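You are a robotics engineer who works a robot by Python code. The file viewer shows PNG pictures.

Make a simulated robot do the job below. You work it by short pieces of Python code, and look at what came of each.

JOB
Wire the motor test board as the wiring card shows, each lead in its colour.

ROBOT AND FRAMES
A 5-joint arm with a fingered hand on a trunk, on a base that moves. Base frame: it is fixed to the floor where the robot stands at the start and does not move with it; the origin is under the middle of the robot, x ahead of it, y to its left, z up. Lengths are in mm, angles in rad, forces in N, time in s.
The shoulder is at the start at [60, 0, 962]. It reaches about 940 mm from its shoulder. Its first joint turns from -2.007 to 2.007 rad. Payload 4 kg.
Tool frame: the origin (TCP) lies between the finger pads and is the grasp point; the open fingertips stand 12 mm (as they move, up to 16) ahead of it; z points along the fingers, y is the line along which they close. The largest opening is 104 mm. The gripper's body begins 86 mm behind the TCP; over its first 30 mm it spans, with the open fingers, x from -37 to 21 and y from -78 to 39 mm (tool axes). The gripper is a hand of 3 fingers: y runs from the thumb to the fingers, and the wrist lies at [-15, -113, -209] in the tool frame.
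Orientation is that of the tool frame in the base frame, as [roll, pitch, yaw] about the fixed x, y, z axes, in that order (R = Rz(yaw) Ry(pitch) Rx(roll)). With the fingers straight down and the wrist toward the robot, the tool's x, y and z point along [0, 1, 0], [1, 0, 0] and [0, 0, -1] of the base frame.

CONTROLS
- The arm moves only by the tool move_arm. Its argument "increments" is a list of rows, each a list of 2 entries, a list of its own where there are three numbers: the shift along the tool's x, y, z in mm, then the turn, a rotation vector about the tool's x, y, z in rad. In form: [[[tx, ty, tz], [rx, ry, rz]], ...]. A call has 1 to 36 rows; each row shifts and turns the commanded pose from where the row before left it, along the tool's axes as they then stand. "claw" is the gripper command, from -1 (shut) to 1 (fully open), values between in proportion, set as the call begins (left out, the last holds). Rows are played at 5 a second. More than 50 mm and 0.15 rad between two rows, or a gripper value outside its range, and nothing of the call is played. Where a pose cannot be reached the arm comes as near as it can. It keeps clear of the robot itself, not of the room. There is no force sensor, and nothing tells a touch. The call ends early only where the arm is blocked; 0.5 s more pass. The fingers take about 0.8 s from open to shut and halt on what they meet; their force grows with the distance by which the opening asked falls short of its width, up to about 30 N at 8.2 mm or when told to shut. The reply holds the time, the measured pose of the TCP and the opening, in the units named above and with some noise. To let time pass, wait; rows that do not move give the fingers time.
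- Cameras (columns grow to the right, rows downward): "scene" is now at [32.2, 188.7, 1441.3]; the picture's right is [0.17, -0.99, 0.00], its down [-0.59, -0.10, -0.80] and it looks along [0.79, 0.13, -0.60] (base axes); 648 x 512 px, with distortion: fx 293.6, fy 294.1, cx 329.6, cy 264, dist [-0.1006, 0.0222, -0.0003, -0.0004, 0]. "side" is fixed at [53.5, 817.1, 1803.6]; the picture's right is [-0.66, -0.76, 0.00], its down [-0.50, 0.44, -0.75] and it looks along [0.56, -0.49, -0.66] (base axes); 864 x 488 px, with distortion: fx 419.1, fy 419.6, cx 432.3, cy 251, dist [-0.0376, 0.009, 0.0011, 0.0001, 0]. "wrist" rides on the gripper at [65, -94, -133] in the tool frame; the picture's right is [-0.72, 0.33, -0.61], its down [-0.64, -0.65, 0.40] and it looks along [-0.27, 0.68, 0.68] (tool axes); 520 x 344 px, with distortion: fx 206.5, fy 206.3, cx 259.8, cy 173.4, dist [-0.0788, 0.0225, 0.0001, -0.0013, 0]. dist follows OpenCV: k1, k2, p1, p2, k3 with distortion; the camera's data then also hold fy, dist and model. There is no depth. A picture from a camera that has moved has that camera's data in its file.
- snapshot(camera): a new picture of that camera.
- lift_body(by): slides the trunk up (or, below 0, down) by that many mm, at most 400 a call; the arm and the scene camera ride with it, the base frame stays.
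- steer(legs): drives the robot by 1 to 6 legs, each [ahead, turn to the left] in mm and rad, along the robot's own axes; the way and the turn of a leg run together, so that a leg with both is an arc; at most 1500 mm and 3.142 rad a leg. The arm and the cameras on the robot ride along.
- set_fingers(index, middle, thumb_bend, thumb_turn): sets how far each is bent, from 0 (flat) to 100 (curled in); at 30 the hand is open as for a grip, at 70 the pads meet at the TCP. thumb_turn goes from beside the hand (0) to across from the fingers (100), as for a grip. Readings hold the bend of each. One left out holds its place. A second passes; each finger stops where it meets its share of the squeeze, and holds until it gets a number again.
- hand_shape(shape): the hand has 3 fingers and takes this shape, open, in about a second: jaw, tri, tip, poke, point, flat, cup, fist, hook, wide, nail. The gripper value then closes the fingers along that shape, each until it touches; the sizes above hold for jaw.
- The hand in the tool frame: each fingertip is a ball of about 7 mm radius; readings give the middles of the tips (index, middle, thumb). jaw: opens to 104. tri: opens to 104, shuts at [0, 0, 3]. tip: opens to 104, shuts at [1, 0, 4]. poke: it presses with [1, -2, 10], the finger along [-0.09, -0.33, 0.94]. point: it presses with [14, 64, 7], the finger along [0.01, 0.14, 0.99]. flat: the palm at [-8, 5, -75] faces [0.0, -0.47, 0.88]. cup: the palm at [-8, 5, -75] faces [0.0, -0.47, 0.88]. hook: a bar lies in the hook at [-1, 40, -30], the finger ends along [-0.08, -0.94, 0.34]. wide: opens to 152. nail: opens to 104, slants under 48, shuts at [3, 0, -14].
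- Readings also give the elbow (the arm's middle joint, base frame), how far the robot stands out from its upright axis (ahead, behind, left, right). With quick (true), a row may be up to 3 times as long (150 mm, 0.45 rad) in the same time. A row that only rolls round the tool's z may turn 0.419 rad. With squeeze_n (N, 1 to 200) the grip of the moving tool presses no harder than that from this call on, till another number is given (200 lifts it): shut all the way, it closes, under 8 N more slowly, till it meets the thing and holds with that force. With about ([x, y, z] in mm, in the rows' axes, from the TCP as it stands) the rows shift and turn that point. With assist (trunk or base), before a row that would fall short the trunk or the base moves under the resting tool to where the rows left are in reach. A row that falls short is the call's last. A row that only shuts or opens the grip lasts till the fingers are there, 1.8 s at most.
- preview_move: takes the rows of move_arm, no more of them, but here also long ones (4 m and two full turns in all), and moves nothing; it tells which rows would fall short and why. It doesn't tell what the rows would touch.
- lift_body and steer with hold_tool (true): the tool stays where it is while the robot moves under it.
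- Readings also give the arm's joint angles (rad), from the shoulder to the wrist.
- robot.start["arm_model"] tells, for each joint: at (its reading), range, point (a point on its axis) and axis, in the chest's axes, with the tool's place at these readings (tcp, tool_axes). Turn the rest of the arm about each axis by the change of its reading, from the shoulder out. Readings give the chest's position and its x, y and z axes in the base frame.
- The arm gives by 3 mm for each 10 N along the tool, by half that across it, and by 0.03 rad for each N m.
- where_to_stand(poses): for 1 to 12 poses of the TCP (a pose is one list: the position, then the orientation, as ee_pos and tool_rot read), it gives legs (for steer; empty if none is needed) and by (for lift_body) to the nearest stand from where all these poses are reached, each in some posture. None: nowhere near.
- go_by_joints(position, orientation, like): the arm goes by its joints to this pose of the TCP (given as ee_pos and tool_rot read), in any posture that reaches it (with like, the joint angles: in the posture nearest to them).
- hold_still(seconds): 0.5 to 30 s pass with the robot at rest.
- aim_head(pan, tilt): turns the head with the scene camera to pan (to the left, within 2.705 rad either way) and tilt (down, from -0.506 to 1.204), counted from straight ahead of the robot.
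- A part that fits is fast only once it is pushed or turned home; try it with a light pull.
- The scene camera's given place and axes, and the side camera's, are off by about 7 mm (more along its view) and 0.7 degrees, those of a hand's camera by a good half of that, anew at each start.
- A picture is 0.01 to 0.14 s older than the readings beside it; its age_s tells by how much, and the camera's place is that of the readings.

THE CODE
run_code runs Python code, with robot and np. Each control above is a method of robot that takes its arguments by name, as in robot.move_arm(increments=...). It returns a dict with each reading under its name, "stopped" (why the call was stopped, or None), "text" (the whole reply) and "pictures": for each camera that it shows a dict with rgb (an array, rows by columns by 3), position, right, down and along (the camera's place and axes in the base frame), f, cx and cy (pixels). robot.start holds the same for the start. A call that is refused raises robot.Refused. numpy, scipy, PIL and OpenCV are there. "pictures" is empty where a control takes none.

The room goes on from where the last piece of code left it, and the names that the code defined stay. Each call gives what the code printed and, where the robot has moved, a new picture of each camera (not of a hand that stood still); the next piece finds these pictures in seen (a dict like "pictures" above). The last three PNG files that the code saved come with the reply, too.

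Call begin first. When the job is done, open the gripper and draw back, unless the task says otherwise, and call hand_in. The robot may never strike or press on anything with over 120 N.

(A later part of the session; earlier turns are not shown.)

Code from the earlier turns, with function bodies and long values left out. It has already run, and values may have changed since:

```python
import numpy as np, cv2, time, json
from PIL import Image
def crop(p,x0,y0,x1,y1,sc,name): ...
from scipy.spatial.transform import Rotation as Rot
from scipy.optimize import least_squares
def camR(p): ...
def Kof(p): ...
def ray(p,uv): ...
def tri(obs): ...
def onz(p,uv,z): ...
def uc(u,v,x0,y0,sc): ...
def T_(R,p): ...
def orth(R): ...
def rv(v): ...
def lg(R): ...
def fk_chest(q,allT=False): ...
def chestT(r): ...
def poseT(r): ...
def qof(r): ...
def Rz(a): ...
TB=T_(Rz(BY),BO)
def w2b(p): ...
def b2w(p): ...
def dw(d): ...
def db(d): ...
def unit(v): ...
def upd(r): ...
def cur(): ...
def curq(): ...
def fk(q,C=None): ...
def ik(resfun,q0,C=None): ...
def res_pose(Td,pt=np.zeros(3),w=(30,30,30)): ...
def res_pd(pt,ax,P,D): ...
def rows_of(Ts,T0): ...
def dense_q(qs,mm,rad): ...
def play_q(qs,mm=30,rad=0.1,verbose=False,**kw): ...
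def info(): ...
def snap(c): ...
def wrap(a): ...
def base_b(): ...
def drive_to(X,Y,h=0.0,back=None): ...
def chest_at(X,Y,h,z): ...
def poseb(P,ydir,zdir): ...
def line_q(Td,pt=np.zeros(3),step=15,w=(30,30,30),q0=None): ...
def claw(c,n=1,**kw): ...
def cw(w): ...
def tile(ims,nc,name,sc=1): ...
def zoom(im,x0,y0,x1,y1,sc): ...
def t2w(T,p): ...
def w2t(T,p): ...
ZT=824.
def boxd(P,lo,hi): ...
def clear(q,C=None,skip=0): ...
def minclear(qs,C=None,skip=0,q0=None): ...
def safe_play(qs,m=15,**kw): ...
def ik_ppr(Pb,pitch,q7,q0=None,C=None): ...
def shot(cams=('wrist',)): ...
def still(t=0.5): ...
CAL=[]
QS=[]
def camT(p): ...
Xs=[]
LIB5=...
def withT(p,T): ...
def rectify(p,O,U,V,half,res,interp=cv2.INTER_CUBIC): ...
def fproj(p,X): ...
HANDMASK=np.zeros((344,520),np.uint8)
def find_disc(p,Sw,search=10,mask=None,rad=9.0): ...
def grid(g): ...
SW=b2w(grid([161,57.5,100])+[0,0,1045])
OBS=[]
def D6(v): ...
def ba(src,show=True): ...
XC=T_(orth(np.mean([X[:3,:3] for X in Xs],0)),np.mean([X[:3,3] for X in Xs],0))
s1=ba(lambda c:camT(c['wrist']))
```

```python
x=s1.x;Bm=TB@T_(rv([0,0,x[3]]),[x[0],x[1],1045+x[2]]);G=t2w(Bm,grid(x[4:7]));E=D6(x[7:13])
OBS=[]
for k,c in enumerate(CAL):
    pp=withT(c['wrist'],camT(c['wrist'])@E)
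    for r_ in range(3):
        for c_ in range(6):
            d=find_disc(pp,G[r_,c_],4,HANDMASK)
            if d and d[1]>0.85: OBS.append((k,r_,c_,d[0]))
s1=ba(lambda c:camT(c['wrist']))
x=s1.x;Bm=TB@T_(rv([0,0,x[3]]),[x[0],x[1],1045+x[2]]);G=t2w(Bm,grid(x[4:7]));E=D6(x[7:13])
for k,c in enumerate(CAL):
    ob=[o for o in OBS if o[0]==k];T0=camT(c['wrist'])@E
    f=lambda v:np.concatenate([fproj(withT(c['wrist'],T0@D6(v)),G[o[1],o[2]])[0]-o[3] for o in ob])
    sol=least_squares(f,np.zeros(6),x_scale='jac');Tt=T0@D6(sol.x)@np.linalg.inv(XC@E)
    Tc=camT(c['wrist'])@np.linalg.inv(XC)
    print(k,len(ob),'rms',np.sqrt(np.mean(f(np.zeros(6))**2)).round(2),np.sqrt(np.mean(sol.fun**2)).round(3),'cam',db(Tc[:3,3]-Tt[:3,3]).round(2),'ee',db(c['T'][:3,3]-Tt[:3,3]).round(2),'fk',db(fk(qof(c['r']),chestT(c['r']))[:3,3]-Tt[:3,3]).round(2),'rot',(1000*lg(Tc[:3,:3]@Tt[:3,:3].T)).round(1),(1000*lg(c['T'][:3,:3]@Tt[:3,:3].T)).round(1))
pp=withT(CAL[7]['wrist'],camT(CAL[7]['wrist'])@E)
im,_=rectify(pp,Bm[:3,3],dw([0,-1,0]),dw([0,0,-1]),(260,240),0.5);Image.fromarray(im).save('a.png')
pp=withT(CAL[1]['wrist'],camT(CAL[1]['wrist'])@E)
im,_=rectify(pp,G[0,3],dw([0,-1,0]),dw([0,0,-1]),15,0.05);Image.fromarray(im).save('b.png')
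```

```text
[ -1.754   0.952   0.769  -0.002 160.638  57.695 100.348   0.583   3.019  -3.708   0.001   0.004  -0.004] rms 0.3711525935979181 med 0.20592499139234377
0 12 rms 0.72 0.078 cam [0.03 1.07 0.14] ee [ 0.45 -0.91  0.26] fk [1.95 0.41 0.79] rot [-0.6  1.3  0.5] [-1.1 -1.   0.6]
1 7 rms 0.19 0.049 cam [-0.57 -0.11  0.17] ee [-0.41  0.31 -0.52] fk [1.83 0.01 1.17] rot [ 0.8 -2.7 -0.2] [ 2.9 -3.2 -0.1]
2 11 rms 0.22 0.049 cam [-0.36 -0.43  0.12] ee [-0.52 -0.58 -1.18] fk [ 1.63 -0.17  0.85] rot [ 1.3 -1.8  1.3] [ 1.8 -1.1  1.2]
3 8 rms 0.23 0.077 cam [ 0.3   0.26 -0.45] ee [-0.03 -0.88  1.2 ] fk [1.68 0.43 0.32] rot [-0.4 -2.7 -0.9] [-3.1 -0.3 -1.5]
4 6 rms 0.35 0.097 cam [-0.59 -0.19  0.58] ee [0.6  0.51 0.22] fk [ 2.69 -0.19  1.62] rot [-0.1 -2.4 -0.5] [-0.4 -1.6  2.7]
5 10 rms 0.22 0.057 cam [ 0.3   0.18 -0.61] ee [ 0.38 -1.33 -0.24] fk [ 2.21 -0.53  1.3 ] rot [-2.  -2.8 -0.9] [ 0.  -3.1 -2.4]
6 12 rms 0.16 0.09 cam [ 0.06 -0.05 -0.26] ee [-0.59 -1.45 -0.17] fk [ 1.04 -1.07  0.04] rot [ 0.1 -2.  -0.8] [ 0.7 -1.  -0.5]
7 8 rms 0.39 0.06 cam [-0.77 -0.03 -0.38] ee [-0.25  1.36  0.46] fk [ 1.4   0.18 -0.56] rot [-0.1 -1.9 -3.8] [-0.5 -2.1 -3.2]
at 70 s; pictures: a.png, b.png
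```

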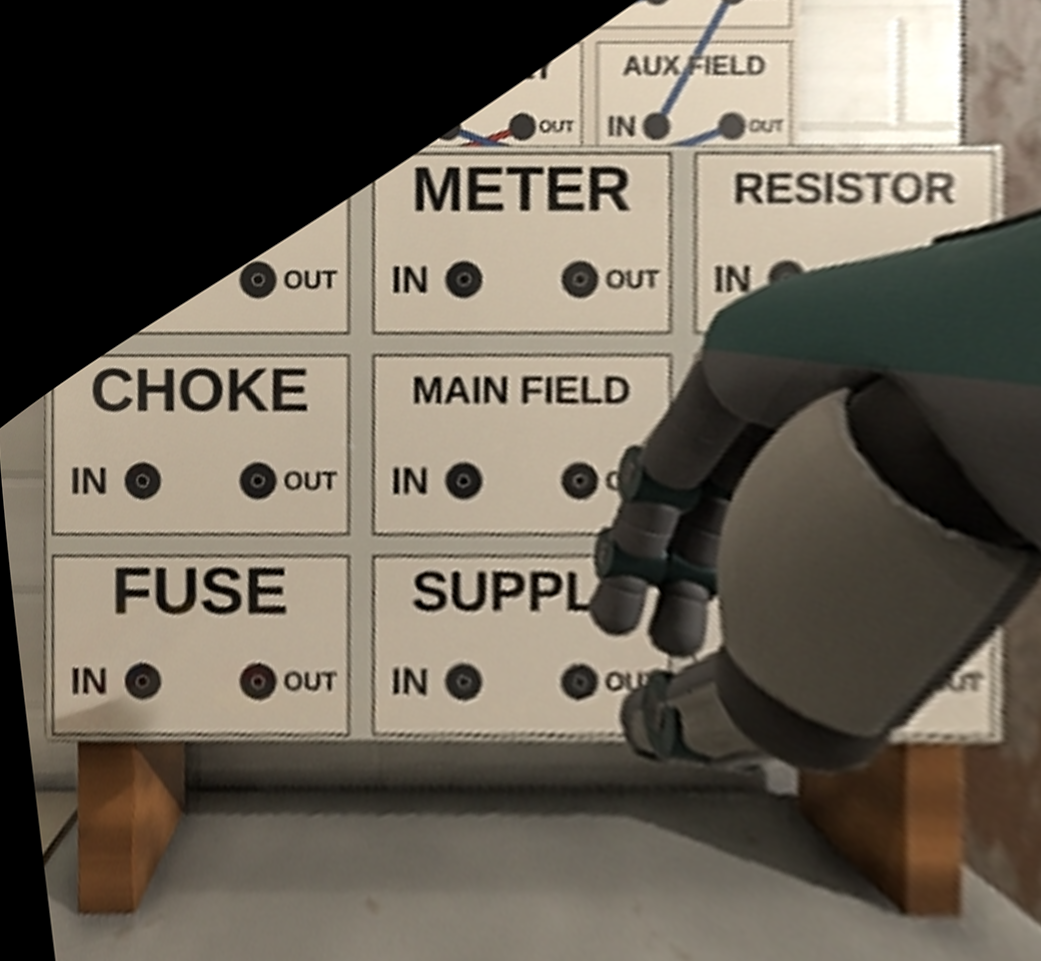

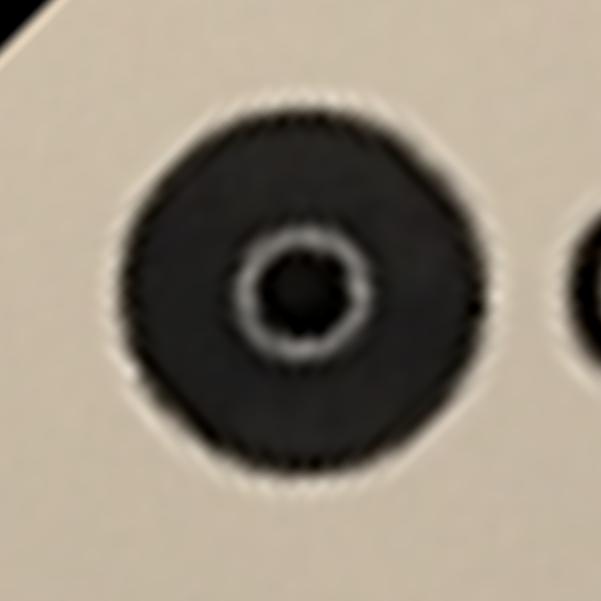

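```python
GG=grid([160,57.5,100])
def ba2():
    n=len(CAL)
    def f(x):
        B=TB@T_(rv([0,0,x[3]]),[x[0],x[1],1045+x[2]]);G=t2w(B,GG);E=D6(x[4:10]);res=[]
        for k,c in enumerate(CAL):
            v=x[10+6*k:16+6*k];Tc=camT(c['wrist'])@D6(v);pp=withT(c['wrist'],Tc@E);ob=[o for o in OBS if o[0]==k]
            res.append(((fproj(pp,np.array([G[o[1],o[2]] for o in ob]))-np.array([o[3] for o in ob]))/0.08).ravel())
            res.append(v/np.r_[0.45,0.45,0.45,.0015,.0015,.0015])
            D=np.linalg.inv(c['T'])@Tc@np.linalg.inv(XC);res.append(np.r_[D[:3,3]/0.8,lg(D[:3,:3])/0.002])
        return np.concatenate(res)
    sol=least_squares(f,np.zeros(10+6*n),x_scale='jac');cov=np.linalg.inv(sol.jac.T@sol.jac)
    print(sol.x[:10],np.sqrt(np.diag(cov))[:10],np.sqrt(np.mean(sol.fun**2)));return sol
sb=ba2();x=sb.x
Bm=TB@T_(rv([0,0,x[3]]),[x[0],x[1],1045+x[2]]);EW=D6(x[4:10])
TB=T_(Bm[:3,:3],[Bm[0,3],Bm[1,3],0]);TBi=np.linalg.inv(TB);BY=np.arctan2(TB[1,0],TB[0,0]);ZS=Bm[2,3]
SB=GG+[0,0,ZS];SW=b2w(SB);print(TB,ZS,np.degrees(BY))
XW=XC@EW;print('wrist cam in tool',XW)
def wc(p): return withT(p,camT(p)@EW)
# viewing poses for the plugs
PV=[]
q=curq();QS=[]
for P,pi,q7 in [([-150,130,900],1.0,0.0),([-220,150,870],1.15,0.0),([-130,170,880],1.3,-0.6),([-180,-240,880],1.1,0.0),([-280,-240,880],1.3,0.6)]:
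    q2,e=ik_ppr(P,pi,q7,q);print(P,q2,round(e,2),minclear([q2],q0=q));q=q2;QS.append(q2)
```

```text
[-2.759  0.582  1.05  -0.004  1.03   2.954 -3.502 -0.001  0.004 -0.004] [0.683 0.265 0.599 0.001 0.493 0.229 0.767 0.001 0.001 0.001] 0.8018832259936808
[[  0.97   -0.242   0.    785.182]
 [  0.242   0.97    0.    393.888]
 [  0.      0.      1.      0.   ]
 [  0.      0.      0.      1.   ]] 1046.049917249905 13.985288833396448
wrist cam in tool [[  -0.716   -0.643   -0.272   63.416]
 [   0.326   -0.653    0.684  -98.136]
 [  -0.617    0.401    0.677 -133.096]
 [   0.       0.       0.       1.   ]]
[-150, 130, 900] [-0.124  0.685  1.905 -0.019  0.   ] 0.0 {'board': (89.9, 'i3'), 'wall': (174.9, 'i3'), 'table': (64.0, 'idx'), 'spools': (144.2, 'idx'), 'feet': (112.8, 'i3')}
[-220, 150, 870] [-0.188  0.678  2.01   0.034 -0.   ] 0.0 {'board': (109.3, 'kn2'), 'wall': (194.3, 'kn2'), 'table': (32.0, 'mid'), 'spools': (116.5, 'i2'), 'feet': (122.3, 'i3')}
[-130, 170, 880] [-0.224  0.889  1.483  0.499 -0.6  ] 0.0 {'board': (67.8, 'kn2'), 'wall': (152.8, 'kn2'), 'table': (30.8, 'idx'), 'spools': (72.0, 'i3'), 'feet': (69.1, 'kn2')}
[-180, -240, 880] [ 0.537  0.794  1.724  0.153 -0.   ] 0.0 {'board': (42.9, 'kn2'), 'wall': (127.9, 'kn2'), 'table': (37.6, 'idx'), 'spools': (90.7, 'i3'), 'feet': (63.7, 'kn2')}
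[-280, -240, 880] [0.668 0.676 1.946 0.248 0.6  ] 0.0 {'board': (137.9, 'kn1'), 'wall': (221.7, 'kn1'), 'table': (38.0, 'mid'), 'spools': (447.0, 'cam'), 'feet': (139.2, 'i3')}
at 70 s; pictures: none, as the robot has not moved
```

```python
for q in QS:
    safe_play([q]);still();PV.append(shot(('wrist',)))
tile([c['wrist']['rgb'] for c in PV],2,'a.png',1.5)
crop(PV[1]['wrist'],0,80,300,344,4,'b.png')
crop(PV[4]['wrist'],0,80,300,344,4,'c.png')
```

```text
at 84 s; pictures: scene, wrist, side, a.png, b.png, c.png
```

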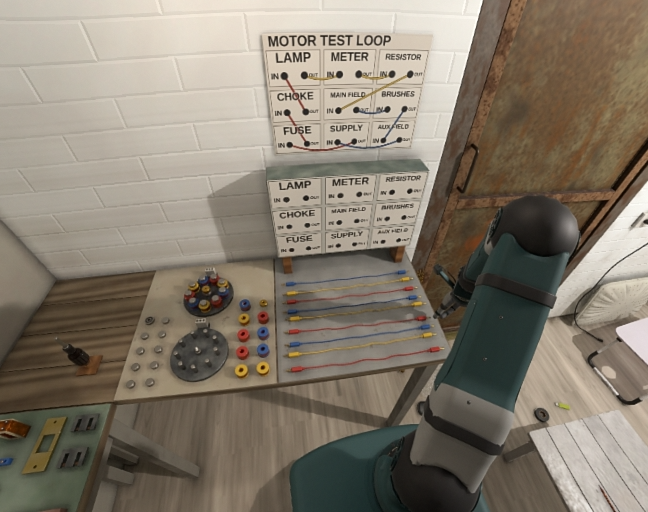

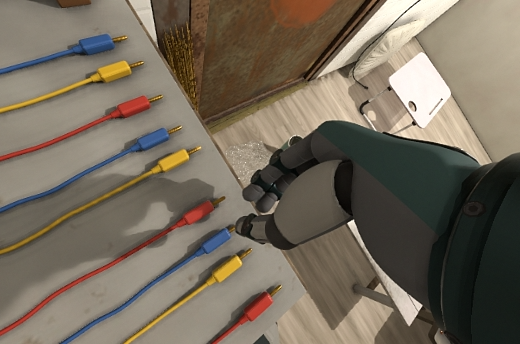

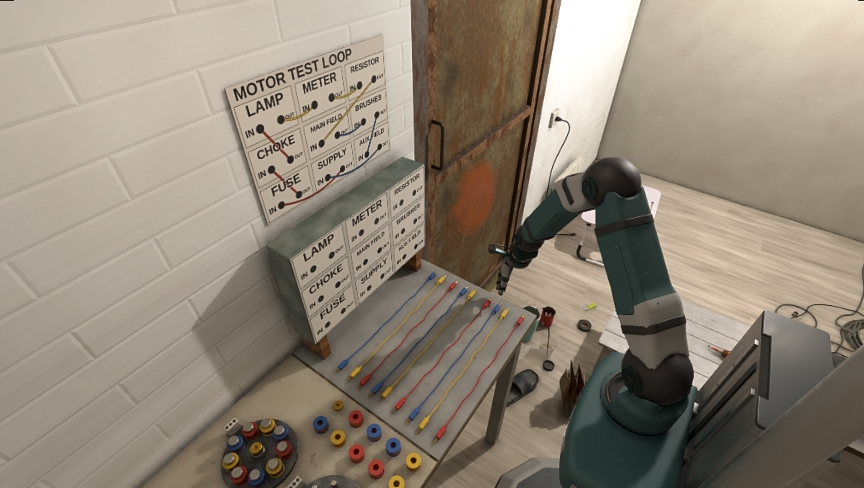

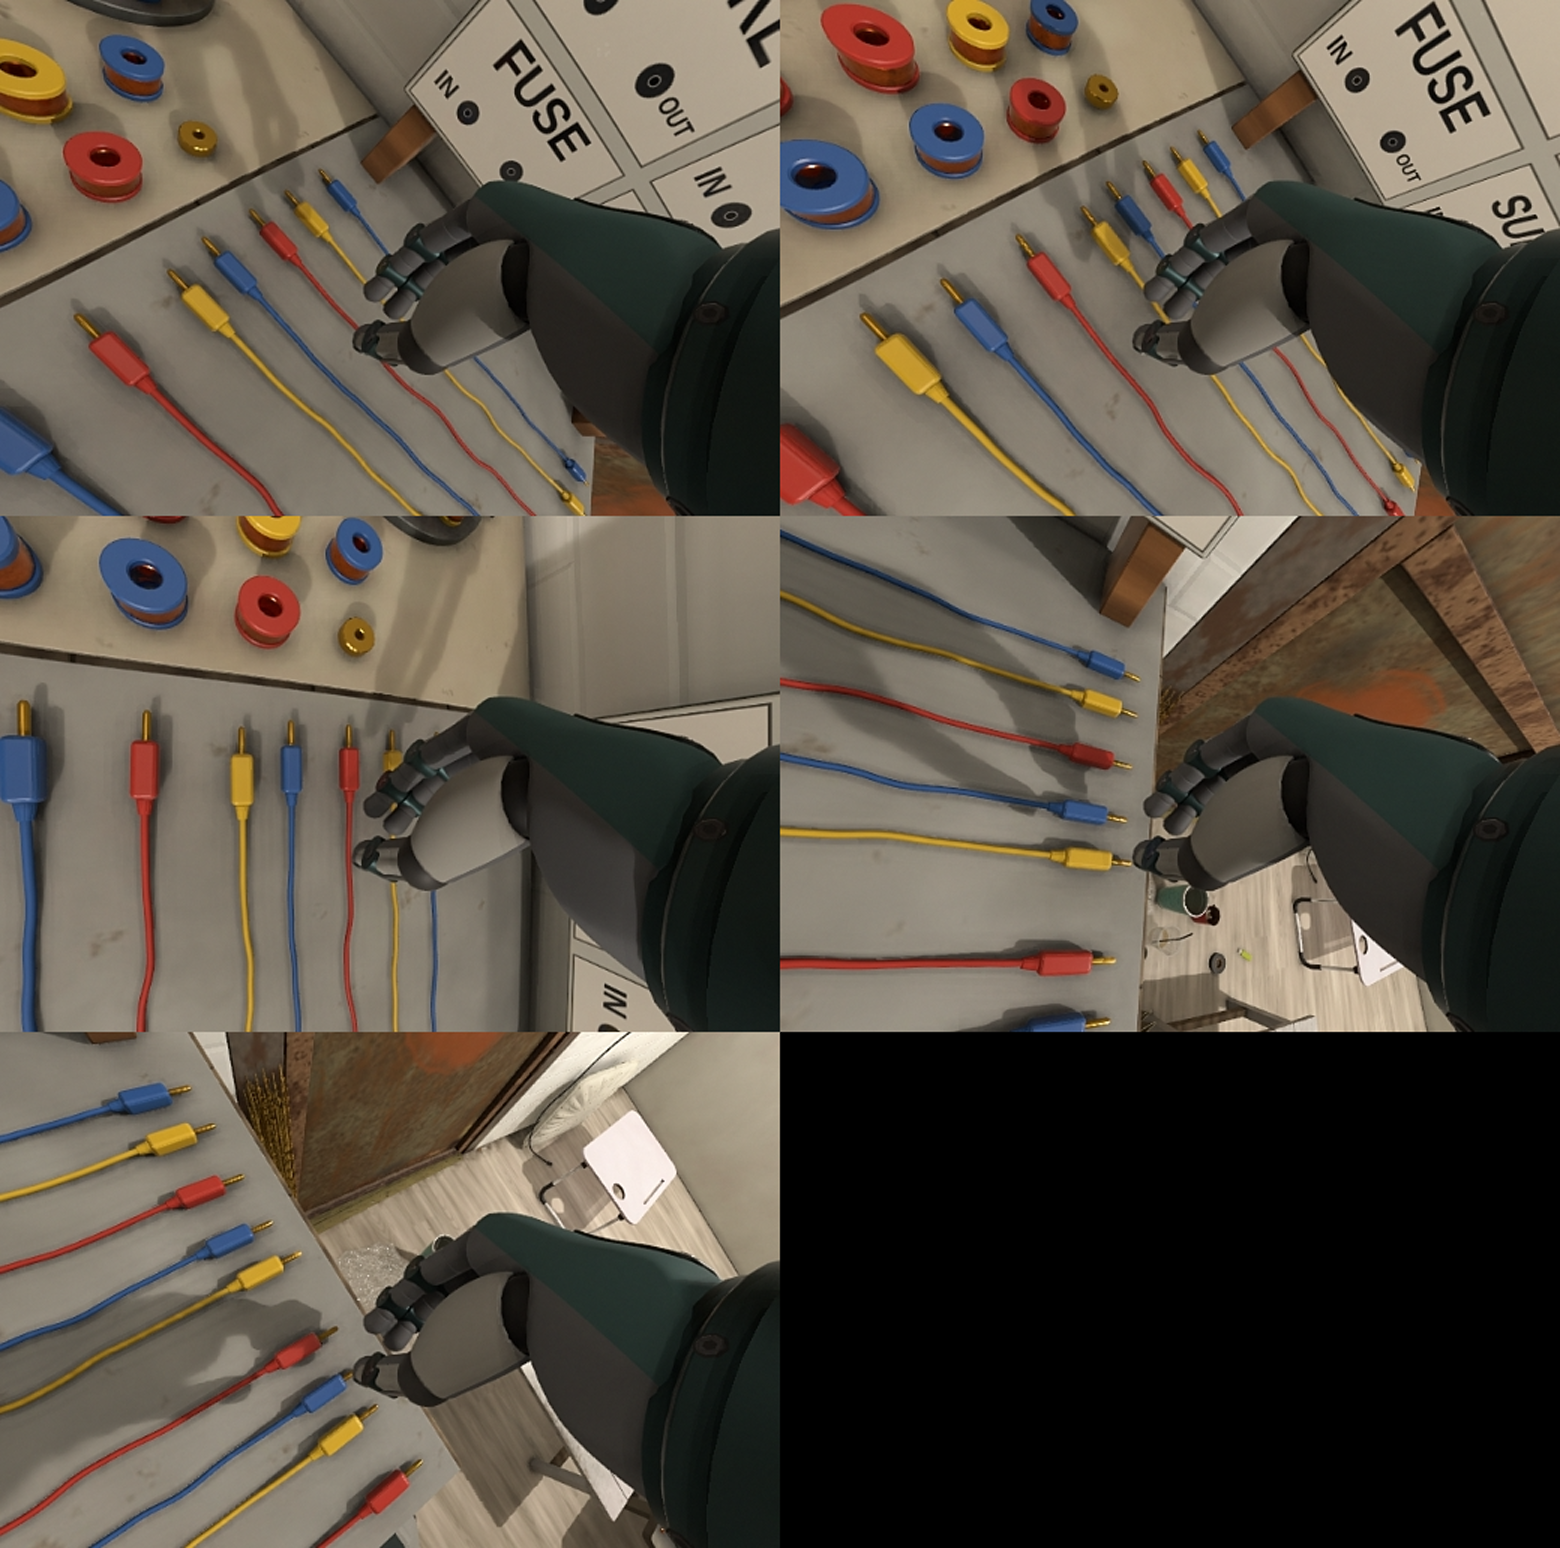

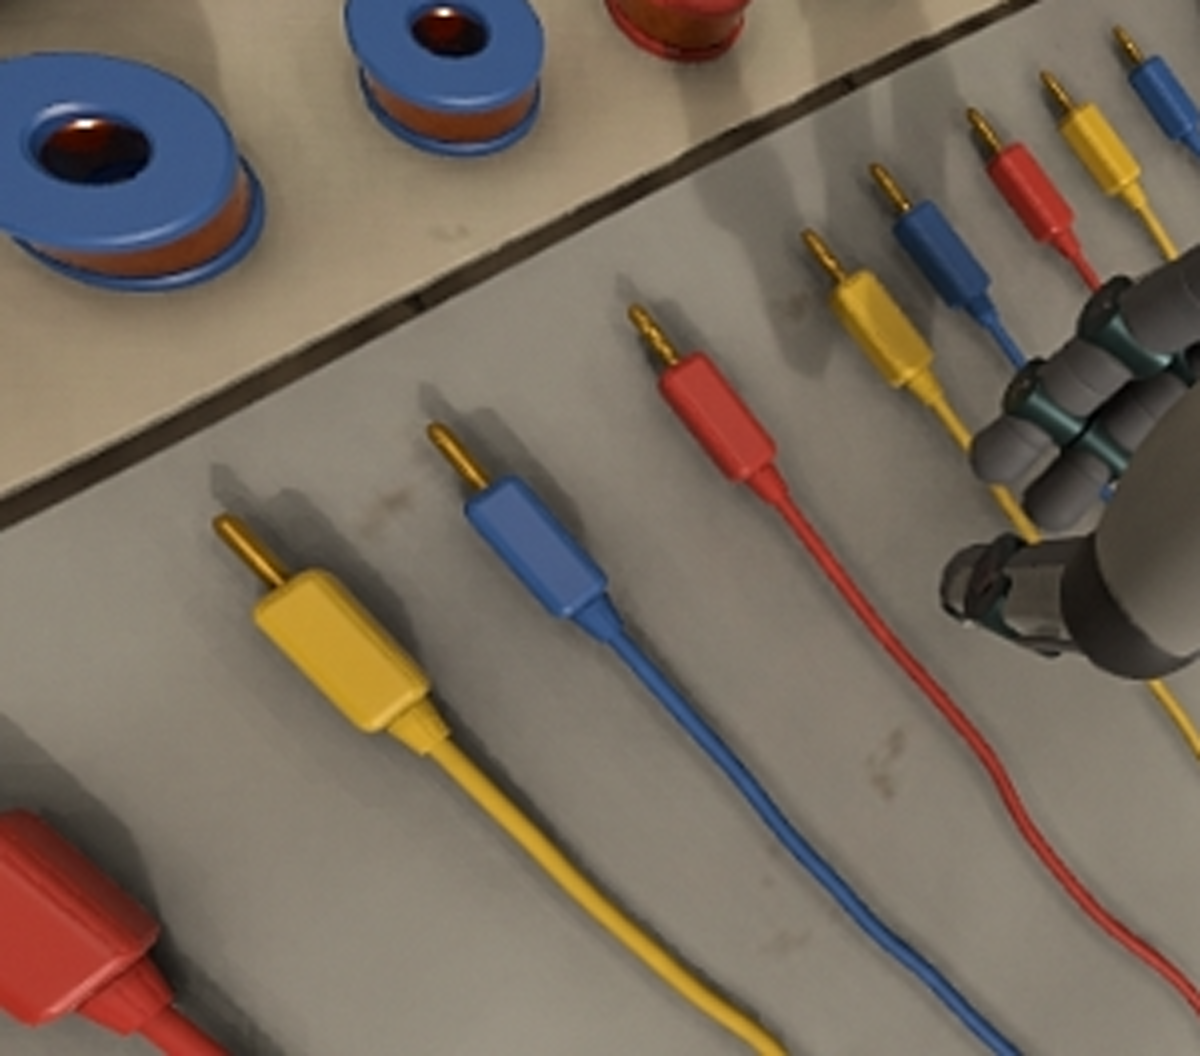

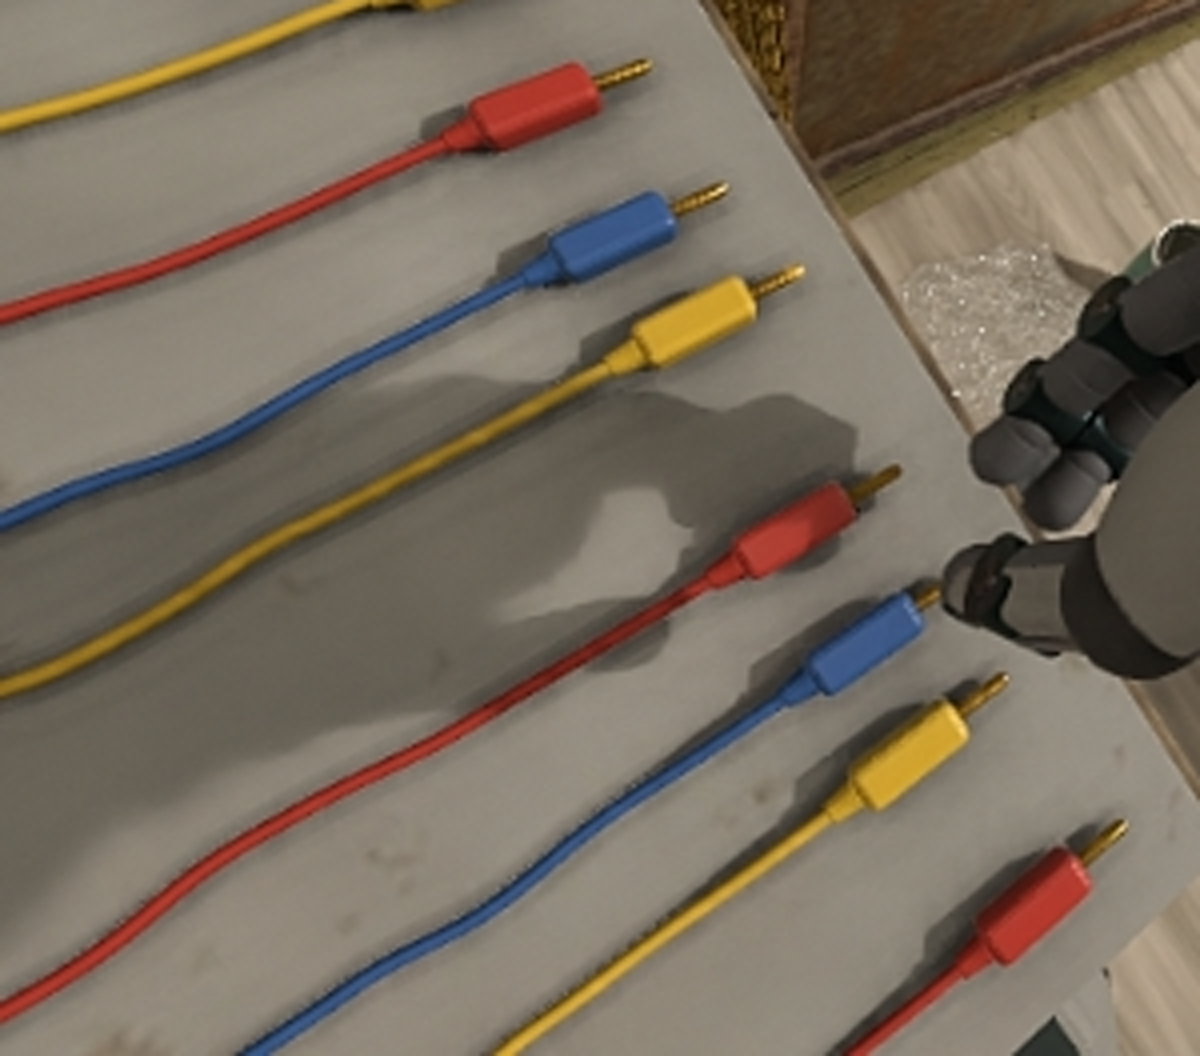

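```python
LIB6=r'''
from scipy.ndimage import map_coordinates, gaussian_filter1d
from scipy.spatial import ConvexHull
PM=dict(L=30.,hw=6.5,hh=6.5,rr=2.0,Lp=17.,rp=2.0,Lb=10.,rb0=4.2,rb1=2.8)
def plugT(Pb,yaw,pitch=0,roll=0):
    return TB@T_(Rot.from_euler('xyz',[roll,-pitch,yaw]).as_matrix(),Pb)
def contour(Tp,cam,pm=None,step=1.0):
    """silhouette samples of the plug: plug-frame point, world outward normal, kind"""
    pm=pm or PM;c=w2t(Tp,cam);L,hw,hh,rr=pm['L'],pm['hw'],pm['hh'],pm['rr'];out=[]
    sg=np.array([[a,b,d] for a in(-1,1) for b in(-1,1) for d in(-1,1)],float)
    cen=np.array([-L/2,0,0]);V=cen+sg*[L/2-rr,hw-rr,hh-rr];d=unit(cen-c);e1=unit(np.cross(d,[0.3,0.5,0.8]));e2=np.cross(d,e1)
    P2=np.c_[(V-c)@e1,(V-c)@e2]/((V-c)@d)[:,None];h=ConvexHull(P2).vertices
    def raydist(X,A,B):
        u=unit(X-c);v=B-A;w=A-c;vp=v-u*(v@u);wp=w-u*(w@u);t=np.clip(-(wp@vp)/max(vp@vp,1e-9),0,1);return np.linalg.norm(wp+t*vp)
    eq=ConvexHull(P2).equations;dist=np.linalg.norm(cen-c)
    def inbody(X):
        p=np.array([(X-c)@e1,(X-c)@e2])/((X-c)@d);return (eq[:,:2]@p+eq[:,2]).max()*dist<rr+1.2
    for i,j in zip(h,np.roll(h,-1)):
        n=unit(np.cross(V[i]-c,V[j]-c));n*=np.sign(n@(V[i]-cen));m=max(2,int(np.linalg.norm(np.cross(V[j]-V[i],d))/step))
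        for t in (np.arange(m)+.5)/m:
            X=V[i]+(V[j]-V[i])*t+n*rr
            if raydist(X,np.zeros(3),np.array([pm['Lp'],0,0]))<pm['rp']+1.3: continue
            if raydist(X,np.array([-L,0,0]),np.array([-L-25,0,0]))<pm['rb0']+1.3: continue
            out.append(('b',sg[i]*(1-t)+sg[j]*t,n))
    n=unit(np.cross(c,[1,0,0]))
    for x in np.arange(1,pm['Lp']-pm['rp']+.01,step):
        for s_ in(-1,1):
            if not inbody(np.array([x,0,0])+s_*n*pm['rp']): out.append(('p',x/(pm['Lp']-pm['rp']),s_*n))
    tipc=np.array([pm['Lp']-pm['rp'],0,0]);u=unit(tipc-c);a=unit(np.array([1,0,0])-u*u[0])
    for th in(-0.6,-0.3,0,0.3,0.6):
        nn=a*np.cos(th)+n*np.sin(th)
        if not inbody(tipc+nn*pm['rp']): out.append(('t',1.0,nn))
    for t in np.arange(0.15,0.9,step/pm['Lb']):
        for s_ in(-1,1):
            if not inbody(np.array([-L-t*pm['Lb'],0,0])+s_*n*pm['rb1']): out.append(('c',t,s_*n))
    return out
def cpts(cs,pm):
    L,hw,hh,rr=pm['L'],pm['hw'],pm['hh'],pm['rr'];P=[]
    for k,a,n in cs:
        if k=='b': P.append(np.array([-L/2,0,0])+a*[L/2-rr,hw-rr,hh-rr]+n*rr)
        elif k in 'pt': P.append(np.array([a*(pm['Lp']-pm['rp']),0,0])+n*pm['rp'])
        else: P.append(np.array([-L-a*pm['Lb'],0,0])+n*(pm['rb0']+(pm['rb1']-pm['rb0'])*a))
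    return np.array(P)
def chroma(rgb,col):
    f=rgb.astype(np.float32);R,G,B=f[...,0],f[...,1],f[...,2]
    if col=='red': return R-1.07*G
    if col=='blue': return 1.15*B-R
    return 0.5*(R+G*1.07)-1.2*B
def edges(p,Tp,col,rng=3.0,pm=None,thr=6,kinds='bptc'):
    pm=pm or PM;cs=[c for c in contour(Tp,p['position'],pm) if c[0] in kinds];X=t2w(Tp,cpts(cs,pm));N=np.array([c[2] for c in cs])@Tp[:3,:3].T
    uv=fproj(p,X);view=X-p['position'];view/=np.linalg.norm(view,axis=1)[:,None]
    tg=fproj(p,X+0.1*np.cross(N,view))-uv;nn=np.c_[-tg[:,1],tg[:,0]];nn/=np.linalg.norm(nn,axis=1)[:,None]
    nn*=np.sign(((fproj(p,X+0.1*N)-uv)*nn).sum(1))[:,None]
    Cb=chroma(p['rgb'],col);Cg=chroma(p['rgb'],'yellow');ss=np.arange(-rng-1.5,rng+1.51,0.1);keep=[];E=[];W=[]
    H,Wd=Cb.shape
    for i,c in enumerate(cs):
        if not(3<uv[i,0]<Wd-4 and 3<uv[i,1]<H-4): continue
        pts=uv[i]+ss[:,None]*nn[i];v=map_coordinates(Cg if c[0] in 'pt' else Cb,[pts[:,1],pts[:,0]],order=1,mode='nearest')
        g=-gaussian_filter1d(v,5,order=1)/0.1;g[abs(ss)>rng]=0;j=g.argmax()
        if g[j]<thr or abs(ss[j])>rng-0.15: continue
        m=(abs(ss-ss[j])<1.3)&(g>0.5*g[j]);s0=(ss[m]*(g[m]-0.5*g[j])).sum()/(g[m]-0.5*g[j]).sum()
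        keep.append(i);E.append(uv[i]+s0*nn[i]);W.append(g[j])
    return dict(cs=[cs[i] for i in keep],E=np.array(E).reshape(-1,2),n=nn[keep],W=np.array(W),ntot=len(cs))
def eres(p,Tp,ed,pm=None):
    if not ed['cs']: return np.zeros(0)
    return ((fproj(p,t2w(Tp,cpts(ed['cs'],pm or PM)))-ed['E'])*ed['n']).sum(1)
def vview(p,Tp,half=(40,22),res=0.15,draw=True,ed=None,pm=None,pts=None):
    O=t2w(Tp,[-10,0,0]);d=unit(O-p['position']);U=unit(Tp[:3,0]-d*(d@Tp[:3,0]));V=np.cross(d,U)
    im,_=rectify(p,O,U,V,half,res);im=im.copy()
    def to(X):
        r_=X-p['position'];r_=r_*(((O-p['position'])@d)/(r_@d))[:,None]+p['position']-O;return np.c_[(r_@U+half[0])/res,(r_@V+half[1])/res]
    if draw:
        for u,v in to(t2w(Tp,cpts(contour(Tp,p['position'],pm),pm or PM))): cv2.circle(im,(int(round(u)),int(round(v))),1,(0,255,0),-1)
    if pts is not None:
        for u,v in to(np.atleast_2d(pts)): cv2.drawMarker(im,(int(round(u)),int(round(v))),(255,0,255),cv2.MARKER_CROSS,12,1)
    return im
def topview(p,Xc,Yc,half,res=0.5,z=None,gridmm=50):
    z=ZT+6.5 if z is None else z;hu,hv=(half,half) if np.isscalar(half) else half
    im,_=rectify(p,b2w([Xc,Yc,z]),dw([0,-1,0]),dw([-1,0,0]),(hu,hv),res);im=im.copy()
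    for Y in np.arange(np.ceil((Yc-hu)/gridmm)*gridmm,Yc+hu,gridmm):
        u=int((Yc+hu-Y)/res);cv2.line(im,(u,0),(u,8),(0,255,255),1);cv2.putText(im,'%d'%Y,(u-12,22),0,0.42,(0,255,255),1)
        for X in np.arange(np.ceil((Xc-hv)/gridmm)*gridmm,Xc+hv,gridmm): cv2.circle(im,(u,int((Xc+hv-X)/res)),1,(0,255,255),-1)
    for X in np.arange(np.ceil((Xc-hv)/gridmm)*gridmm,Xc+hv,gridmm):
        v=int((Xc+hv-X)/res);cv2.line(im,(0,v),(8,v),(0,255,255),1);cv2.putText(im,'%d'%X,(10,v+4),0,0.42,(0,255,255),1)
    return im
'''
exec(LIB6)
W=[wc(c['wrist']) for c in PV]
# pin tip of the 6th (red) left plug in three views, right one in two
X,e=tri([(W[0],uc(77,316,0,0,1.5)),(W[1],uc(634,310,0,80,4)),(W[2],uc(146,712-516,0,0,1.5))]);print(w2b(X),e)
X,e=tri([(W[3],uc(1114-780,961-516,0,0,1.5)),(W[4],uc(899,470,0,80,4))]);print(w2b(X),e)
tile([topview(W[k],-230,190,(80,170),0.4,z=830) for k in (0,1,2)],3,'a.png')
tile([topview(W[k],-230,-190,(80,190),0.4,z=830) for k in (3,4)],3,'b.png')
```

```text
[-243.958  236.308  829.002] [np.float64(0.5261462319487952), np.float64(0.18219665154271542), np.float64(0.5480692754161236)]
[-257.434 -237.367  828.08 ] [np.float64(0.1009944175447587), np.float64(0.10099441754463753)]
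at 84 s; pictures: a.png, b.png
```

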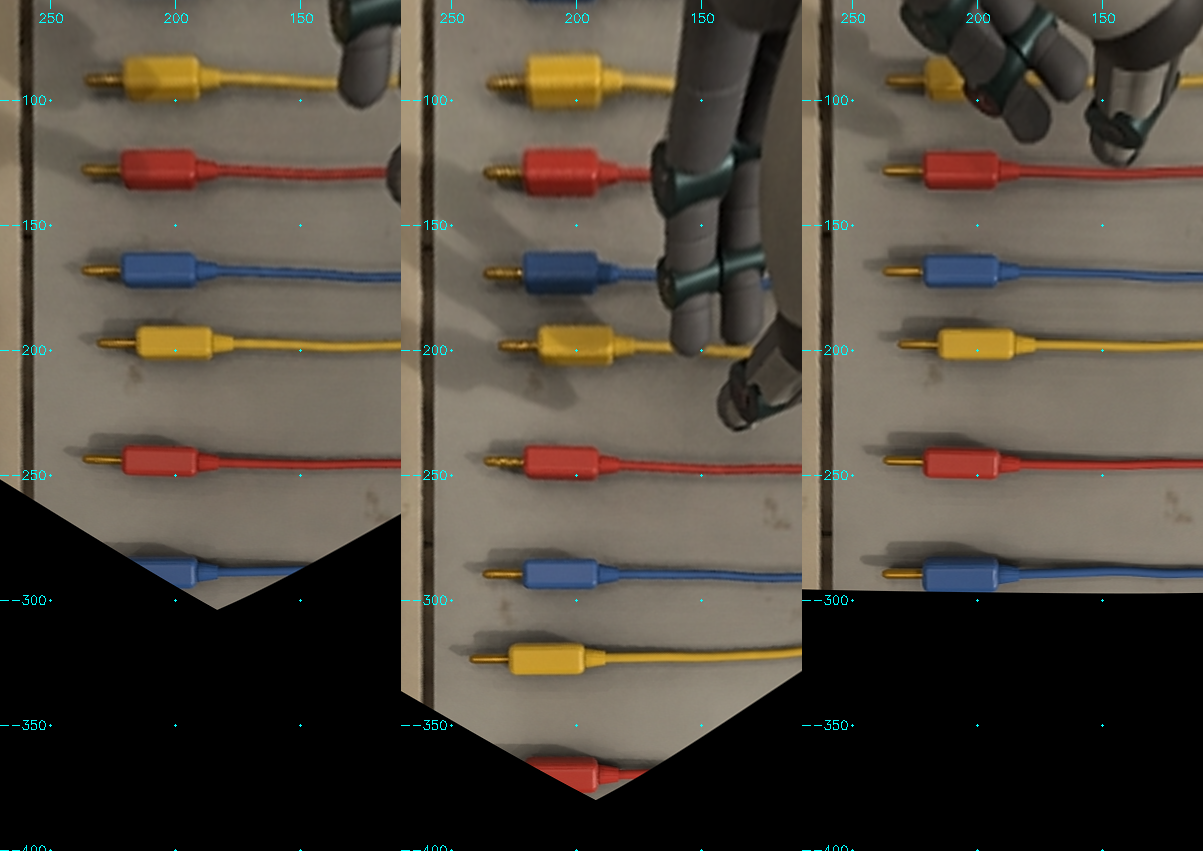

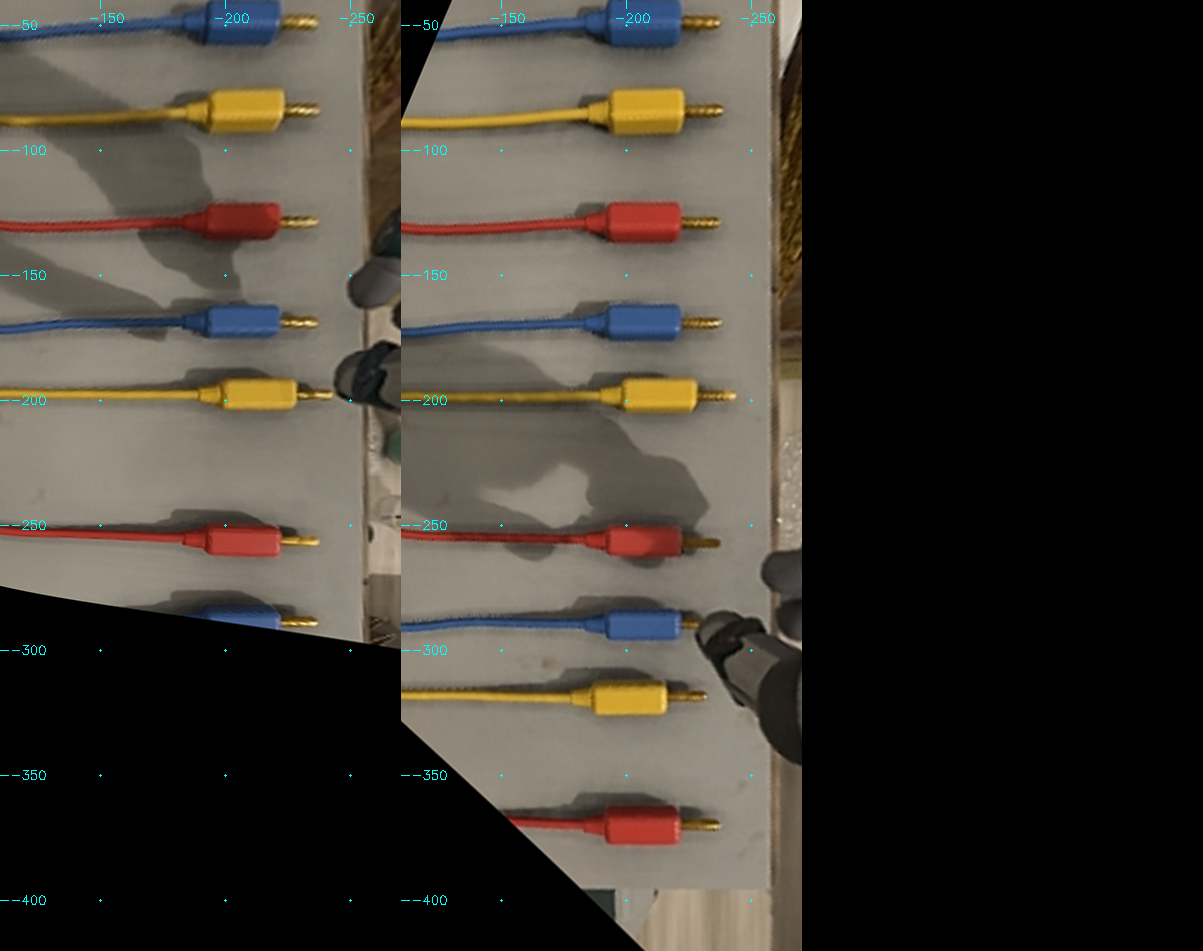

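```python
PM.update(L=30,hw=6,hh=6,Lp=16,Lb=9,rr=1.8)
pl=[('red',[-128,221,829,np.pi/2],[0,1,2]),('blue',[-168,221,829,np.pi/2],[0,1,2]),('yellow',[-197,215,829,np.pi/2],[0,1,2]),('red',[-244,221,829,np.pi/2],[0,1,2]),('blue',[-289,221,829,np.pi/2],[1,2]),('yellow',[-323,227,829,np.pi/2],[1]),
    ('red',[-128,-222,829,-np.pi/2],[3,4]),('blue',[-169,-222,829,-np.pi/2],[3,4]),('yellow',[-198,-228,829,-np.pi/2],[4]),('red',[-256,-222,829,-np.pi/2],[3,4])]
keys=['L','hw','hh','rr','Lp','rp','rb0','rb1']
x=np.r_[[PM[k] for k in keys],829,np.concatenate([[p[1][0],p[1][1],p[1][3]] for p in pl]),np.zeros(15)]
def unpack(x):
    pm=dict(PM);pm.update(dict(zip(keys,x[:8])));Ts=[plugT([x[9+3*i],x[10+3*i],x[8]],x[11+3*i]) for i in range(len(pl))]
    Ws=[withT(W[k],T_(np.eye(3),x[-15:][3*k:3*k+3])@camT(W[k])) for k in range(5)]
    return pm,Ts,Ws
for it in range(3):
    pm,Ts,Ws=unpack(x);EDS=[(i,k,edges(Ws[k],Ts[i],pl[i][0],2.5 if it<2 else 1.5,pm)) for i in range(len(pl)) for k in pl[i][2]]
    def f(x):
        pm,Ts,Ws=unpack(x);return np.concatenate([eres(Ws[k],Ts[i],ed,pm) for i,k,ed in EDS]+[x[-15:]/0.5*0.6])
    sol=least_squares(f,x,loss='soft_l1',f_scale=0.3,x_scale='jac',max_nfev=12);x=sol.x;print(x[:9],np.median(abs(sol.fun)),x[-15:])
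pm,Ts,Ws=unpack(x)
tile([vview(Ws[k],Ts[i],pm=pm) for i,k in [(5,1),(4,1),(4,2),(3,0),(0,4-4),(6,4)]],2,'a.png')
```

```text
[ 29.903   5.71    6.067   3.403  16.232   1.774   3.782   2.328 828.71 ] 0.15300960913907746 [-0.45  -0.066 -0.396  0.051  0.243 -0.017  0.229 -0.124 -0.843 -0.051  0.013  0.678  0.051 -0.013  0.646]
[ 30.825   5.713   6.57    4.012  15.827   1.761   3.739   2.318 828.492] 0.15323372333761948 [-0.427 -0.087 -0.217  0.01   0.287  0.059  0.363 -0.117 -0.868 -0.071 -0.006  0.275  0.071  0.006  0.212]
[ 32.131   5.75    7.369   5.167  15.19    1.761   3.727   2.192 828.281] 0.1531312397022885 [-0.393 -0.101 -0.186 -0.005  0.243  0.086  0.428 -0.085 -0.879 -0.047 -0.042  0.217  0.047  0.042  0.176]
at 84 s; pictures: a.png
```

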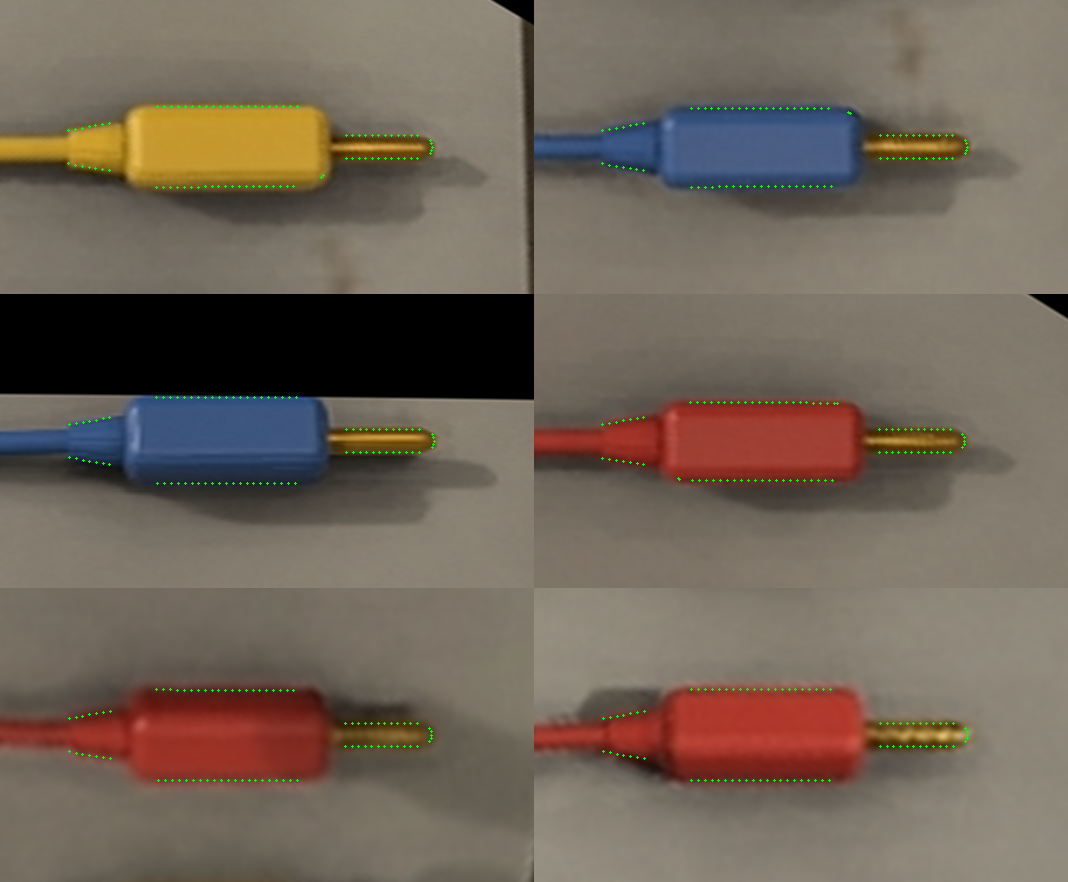

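```python
src=LIB6.replace("<pm['rp']+1.3","<pm['rp']+0.9").replace("<pm['rb0']+1.3","<pm['rb0']+0.6")
src=src.replace("    n=unit(np.cross(c,[1,0,0]))\n","""    for i0,i,j in zip(np.roll(h,1),h,np.roll(h,-1)):
        n0=unit(np.cross(V[i0]-c,V[i]-c));n0*=np.sign(n0@(V[i]-cen));n1=unit(np.cross(V[i]-c,V[j]-c));n1*=np.sign(n1@(V[i]-cen))
        m=int(np.arccos(np.clip(n0@n1,-1,1))*rr/step+0.5)
        for t in (np.arange(m)+.5)/max(m,1):
            n=unit(n0*(1-t)+n1*t);X=V[i]+n*rr
            if raydist(X,np.zeros(3),np.array([pm['Lp'],0,0]))<pm['rp']+0.9: continue
            if raydist(X,np.array([-L,0,0]),np.array([-L-25,0,0]))<pm['rb0']+0.6: continue
            out.append(('b',sg[i],n))
    n=unit(np.cross(c,[1,0,0]))\n""")
LIB6=src;exec(LIB6)
PM.update(L=30,hw=5.85,hh=5.85,Lp=16,Lb=9,rr=2.4,rp=1.8,rb0=3.75,rb1=2.3)
x[:8]=[PM[k] for k in keys]
for it in range(3):
    pm,Ts,Ws=unpack(x);EDS=[(i,k,edges(Ws[k],Ts[i],pl[i][0],2.5 if it<2 else 1.5,pm)) for i in range(len(pl)) for k in pl[i][2]]
    def f(x):
        pm,Ts,Ws=unpack(x);return np.concatenate([eres(Ws[k],Ts[i],ed,pm) for i,k,ed in EDS]+[x[-15:]/0.5*0.6,[30*(x[1]-x[2])]])
    sol=least_squares(f,x,loss='soft_l1',f_scale=0.3,x_scale='jac',max_nfev=12);x=sol.x;print(x[:9],np.median(abs(sol.fun)))
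pm,Ts,Ws=unpack(x)
tile([vview(Ws[k],Ts[i],pm=pm) for i,k in [(5,1),(4,1),(4,2),(3,0),(0,4-4),(6,4)]],2,'a.png')
q,e=ik_ppr([-200,100,950],0.8,0);safe_play([q])
upd(robot.hand_shape(shape='tip'))
for w in (40,30,24,20,16,12,0,24):
    r=claw(cw(w));a=(r['width'],r['fingertips']);r=still(0.7);print(w,a[0],a[1][0],a[1][2],'->',r['width'],r['fingertips'],r['bend'])
```

```text
[ 29.544   5.692   5.699   3.032  16.287   1.747   3.924   2.527 828.878] 0.16643734776405528
[ 29.572   5.707   5.713   3.039  16.272   1.756   3.78    2.426 829.009] 0.1573457671706227
[ 29.59    5.711   5.717   3.042  16.295   1.758   3.772   2.401 828.829] 0.1554995570437484
40 40.7 [0.0, 26.4, 4.5] [0.2, -26.9, 2.9] -> 41.6 [[0.2, 27.1, 3.6], [-8.8, -4.3, -46.7], [0.1, -27.7, 2.4]] [55.0, 93.0, 54.0, 100.0]
30 27.8 [0.7, 20.7, 4.9] [0.1, -23.2, 2.8] -> 28.7 [[0.7, 20.7, 4.9], [-8.8, -4.3, -46.7], [0.1, -23.2, 2.8]] [58.0, 93.0, 58.0, 100.0]
24 23.7 [1.1, 16.5, 2.3] [0.5, -16.9, 1.9] -> 24.9 [[0.7, 19.0, 3.7], [-8.8, -4.3, -46.7], [0.7, -19.7, 3.5]] [61.0, 93.0, 61.0, 100.0]
20 20.5 [0.8, 14.3, 2.8] [-0.9, -13.0, 2.7] -> 19.4 [[0.3, 16.8, 4.1], [-8.0, -3.9, -47.4], [-0.2, -18.0, 2.9]] [61.0, 93.0, 62.0, 100.0]
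16 16.3 [0.7, 11.6, 2.8] [-0.2, -13.1, 1.6] -> 16.0 [[1.4, 13.9, 3.0], [-8.5, -3.6, -46.8], [0.3, -15.2, 3.4]] [64.0, 93.0, 65.0, 100.0]
12 13.7 [2.4, 7.5, 1.5] [0.9, -4.6, -0.5] -> 10.3 [[0.9, 12.7, 4.2], [-9.1, -4.3, -47.1], [0.3, -13.7, 2.8]] [65.0, 93.0, 67.0, 100.0]
0 0.0 [2.6, 5.0, 4.4] [-2.2, -2.8, 1.8] -> 0.0 [[2.4, 3.9, 4.1], [-9.0, -3.3, -56.6], [-3.7, -0.8, 1.0]] [70.0, 99.0, 70.0, 100.0]
24 22.5 [0.2, 18.7, 3.8] [0.1, -19.9, 4.0] -> 22.5 [[0.2, 18.7, 3.8], [-8.6, -3.9, -46.8], [0.1, -19.9, 4.0]] [60.0, 93.0, 62.0, 100.0]
at 102 s; pictures: scene, wrist, side, a.png
```

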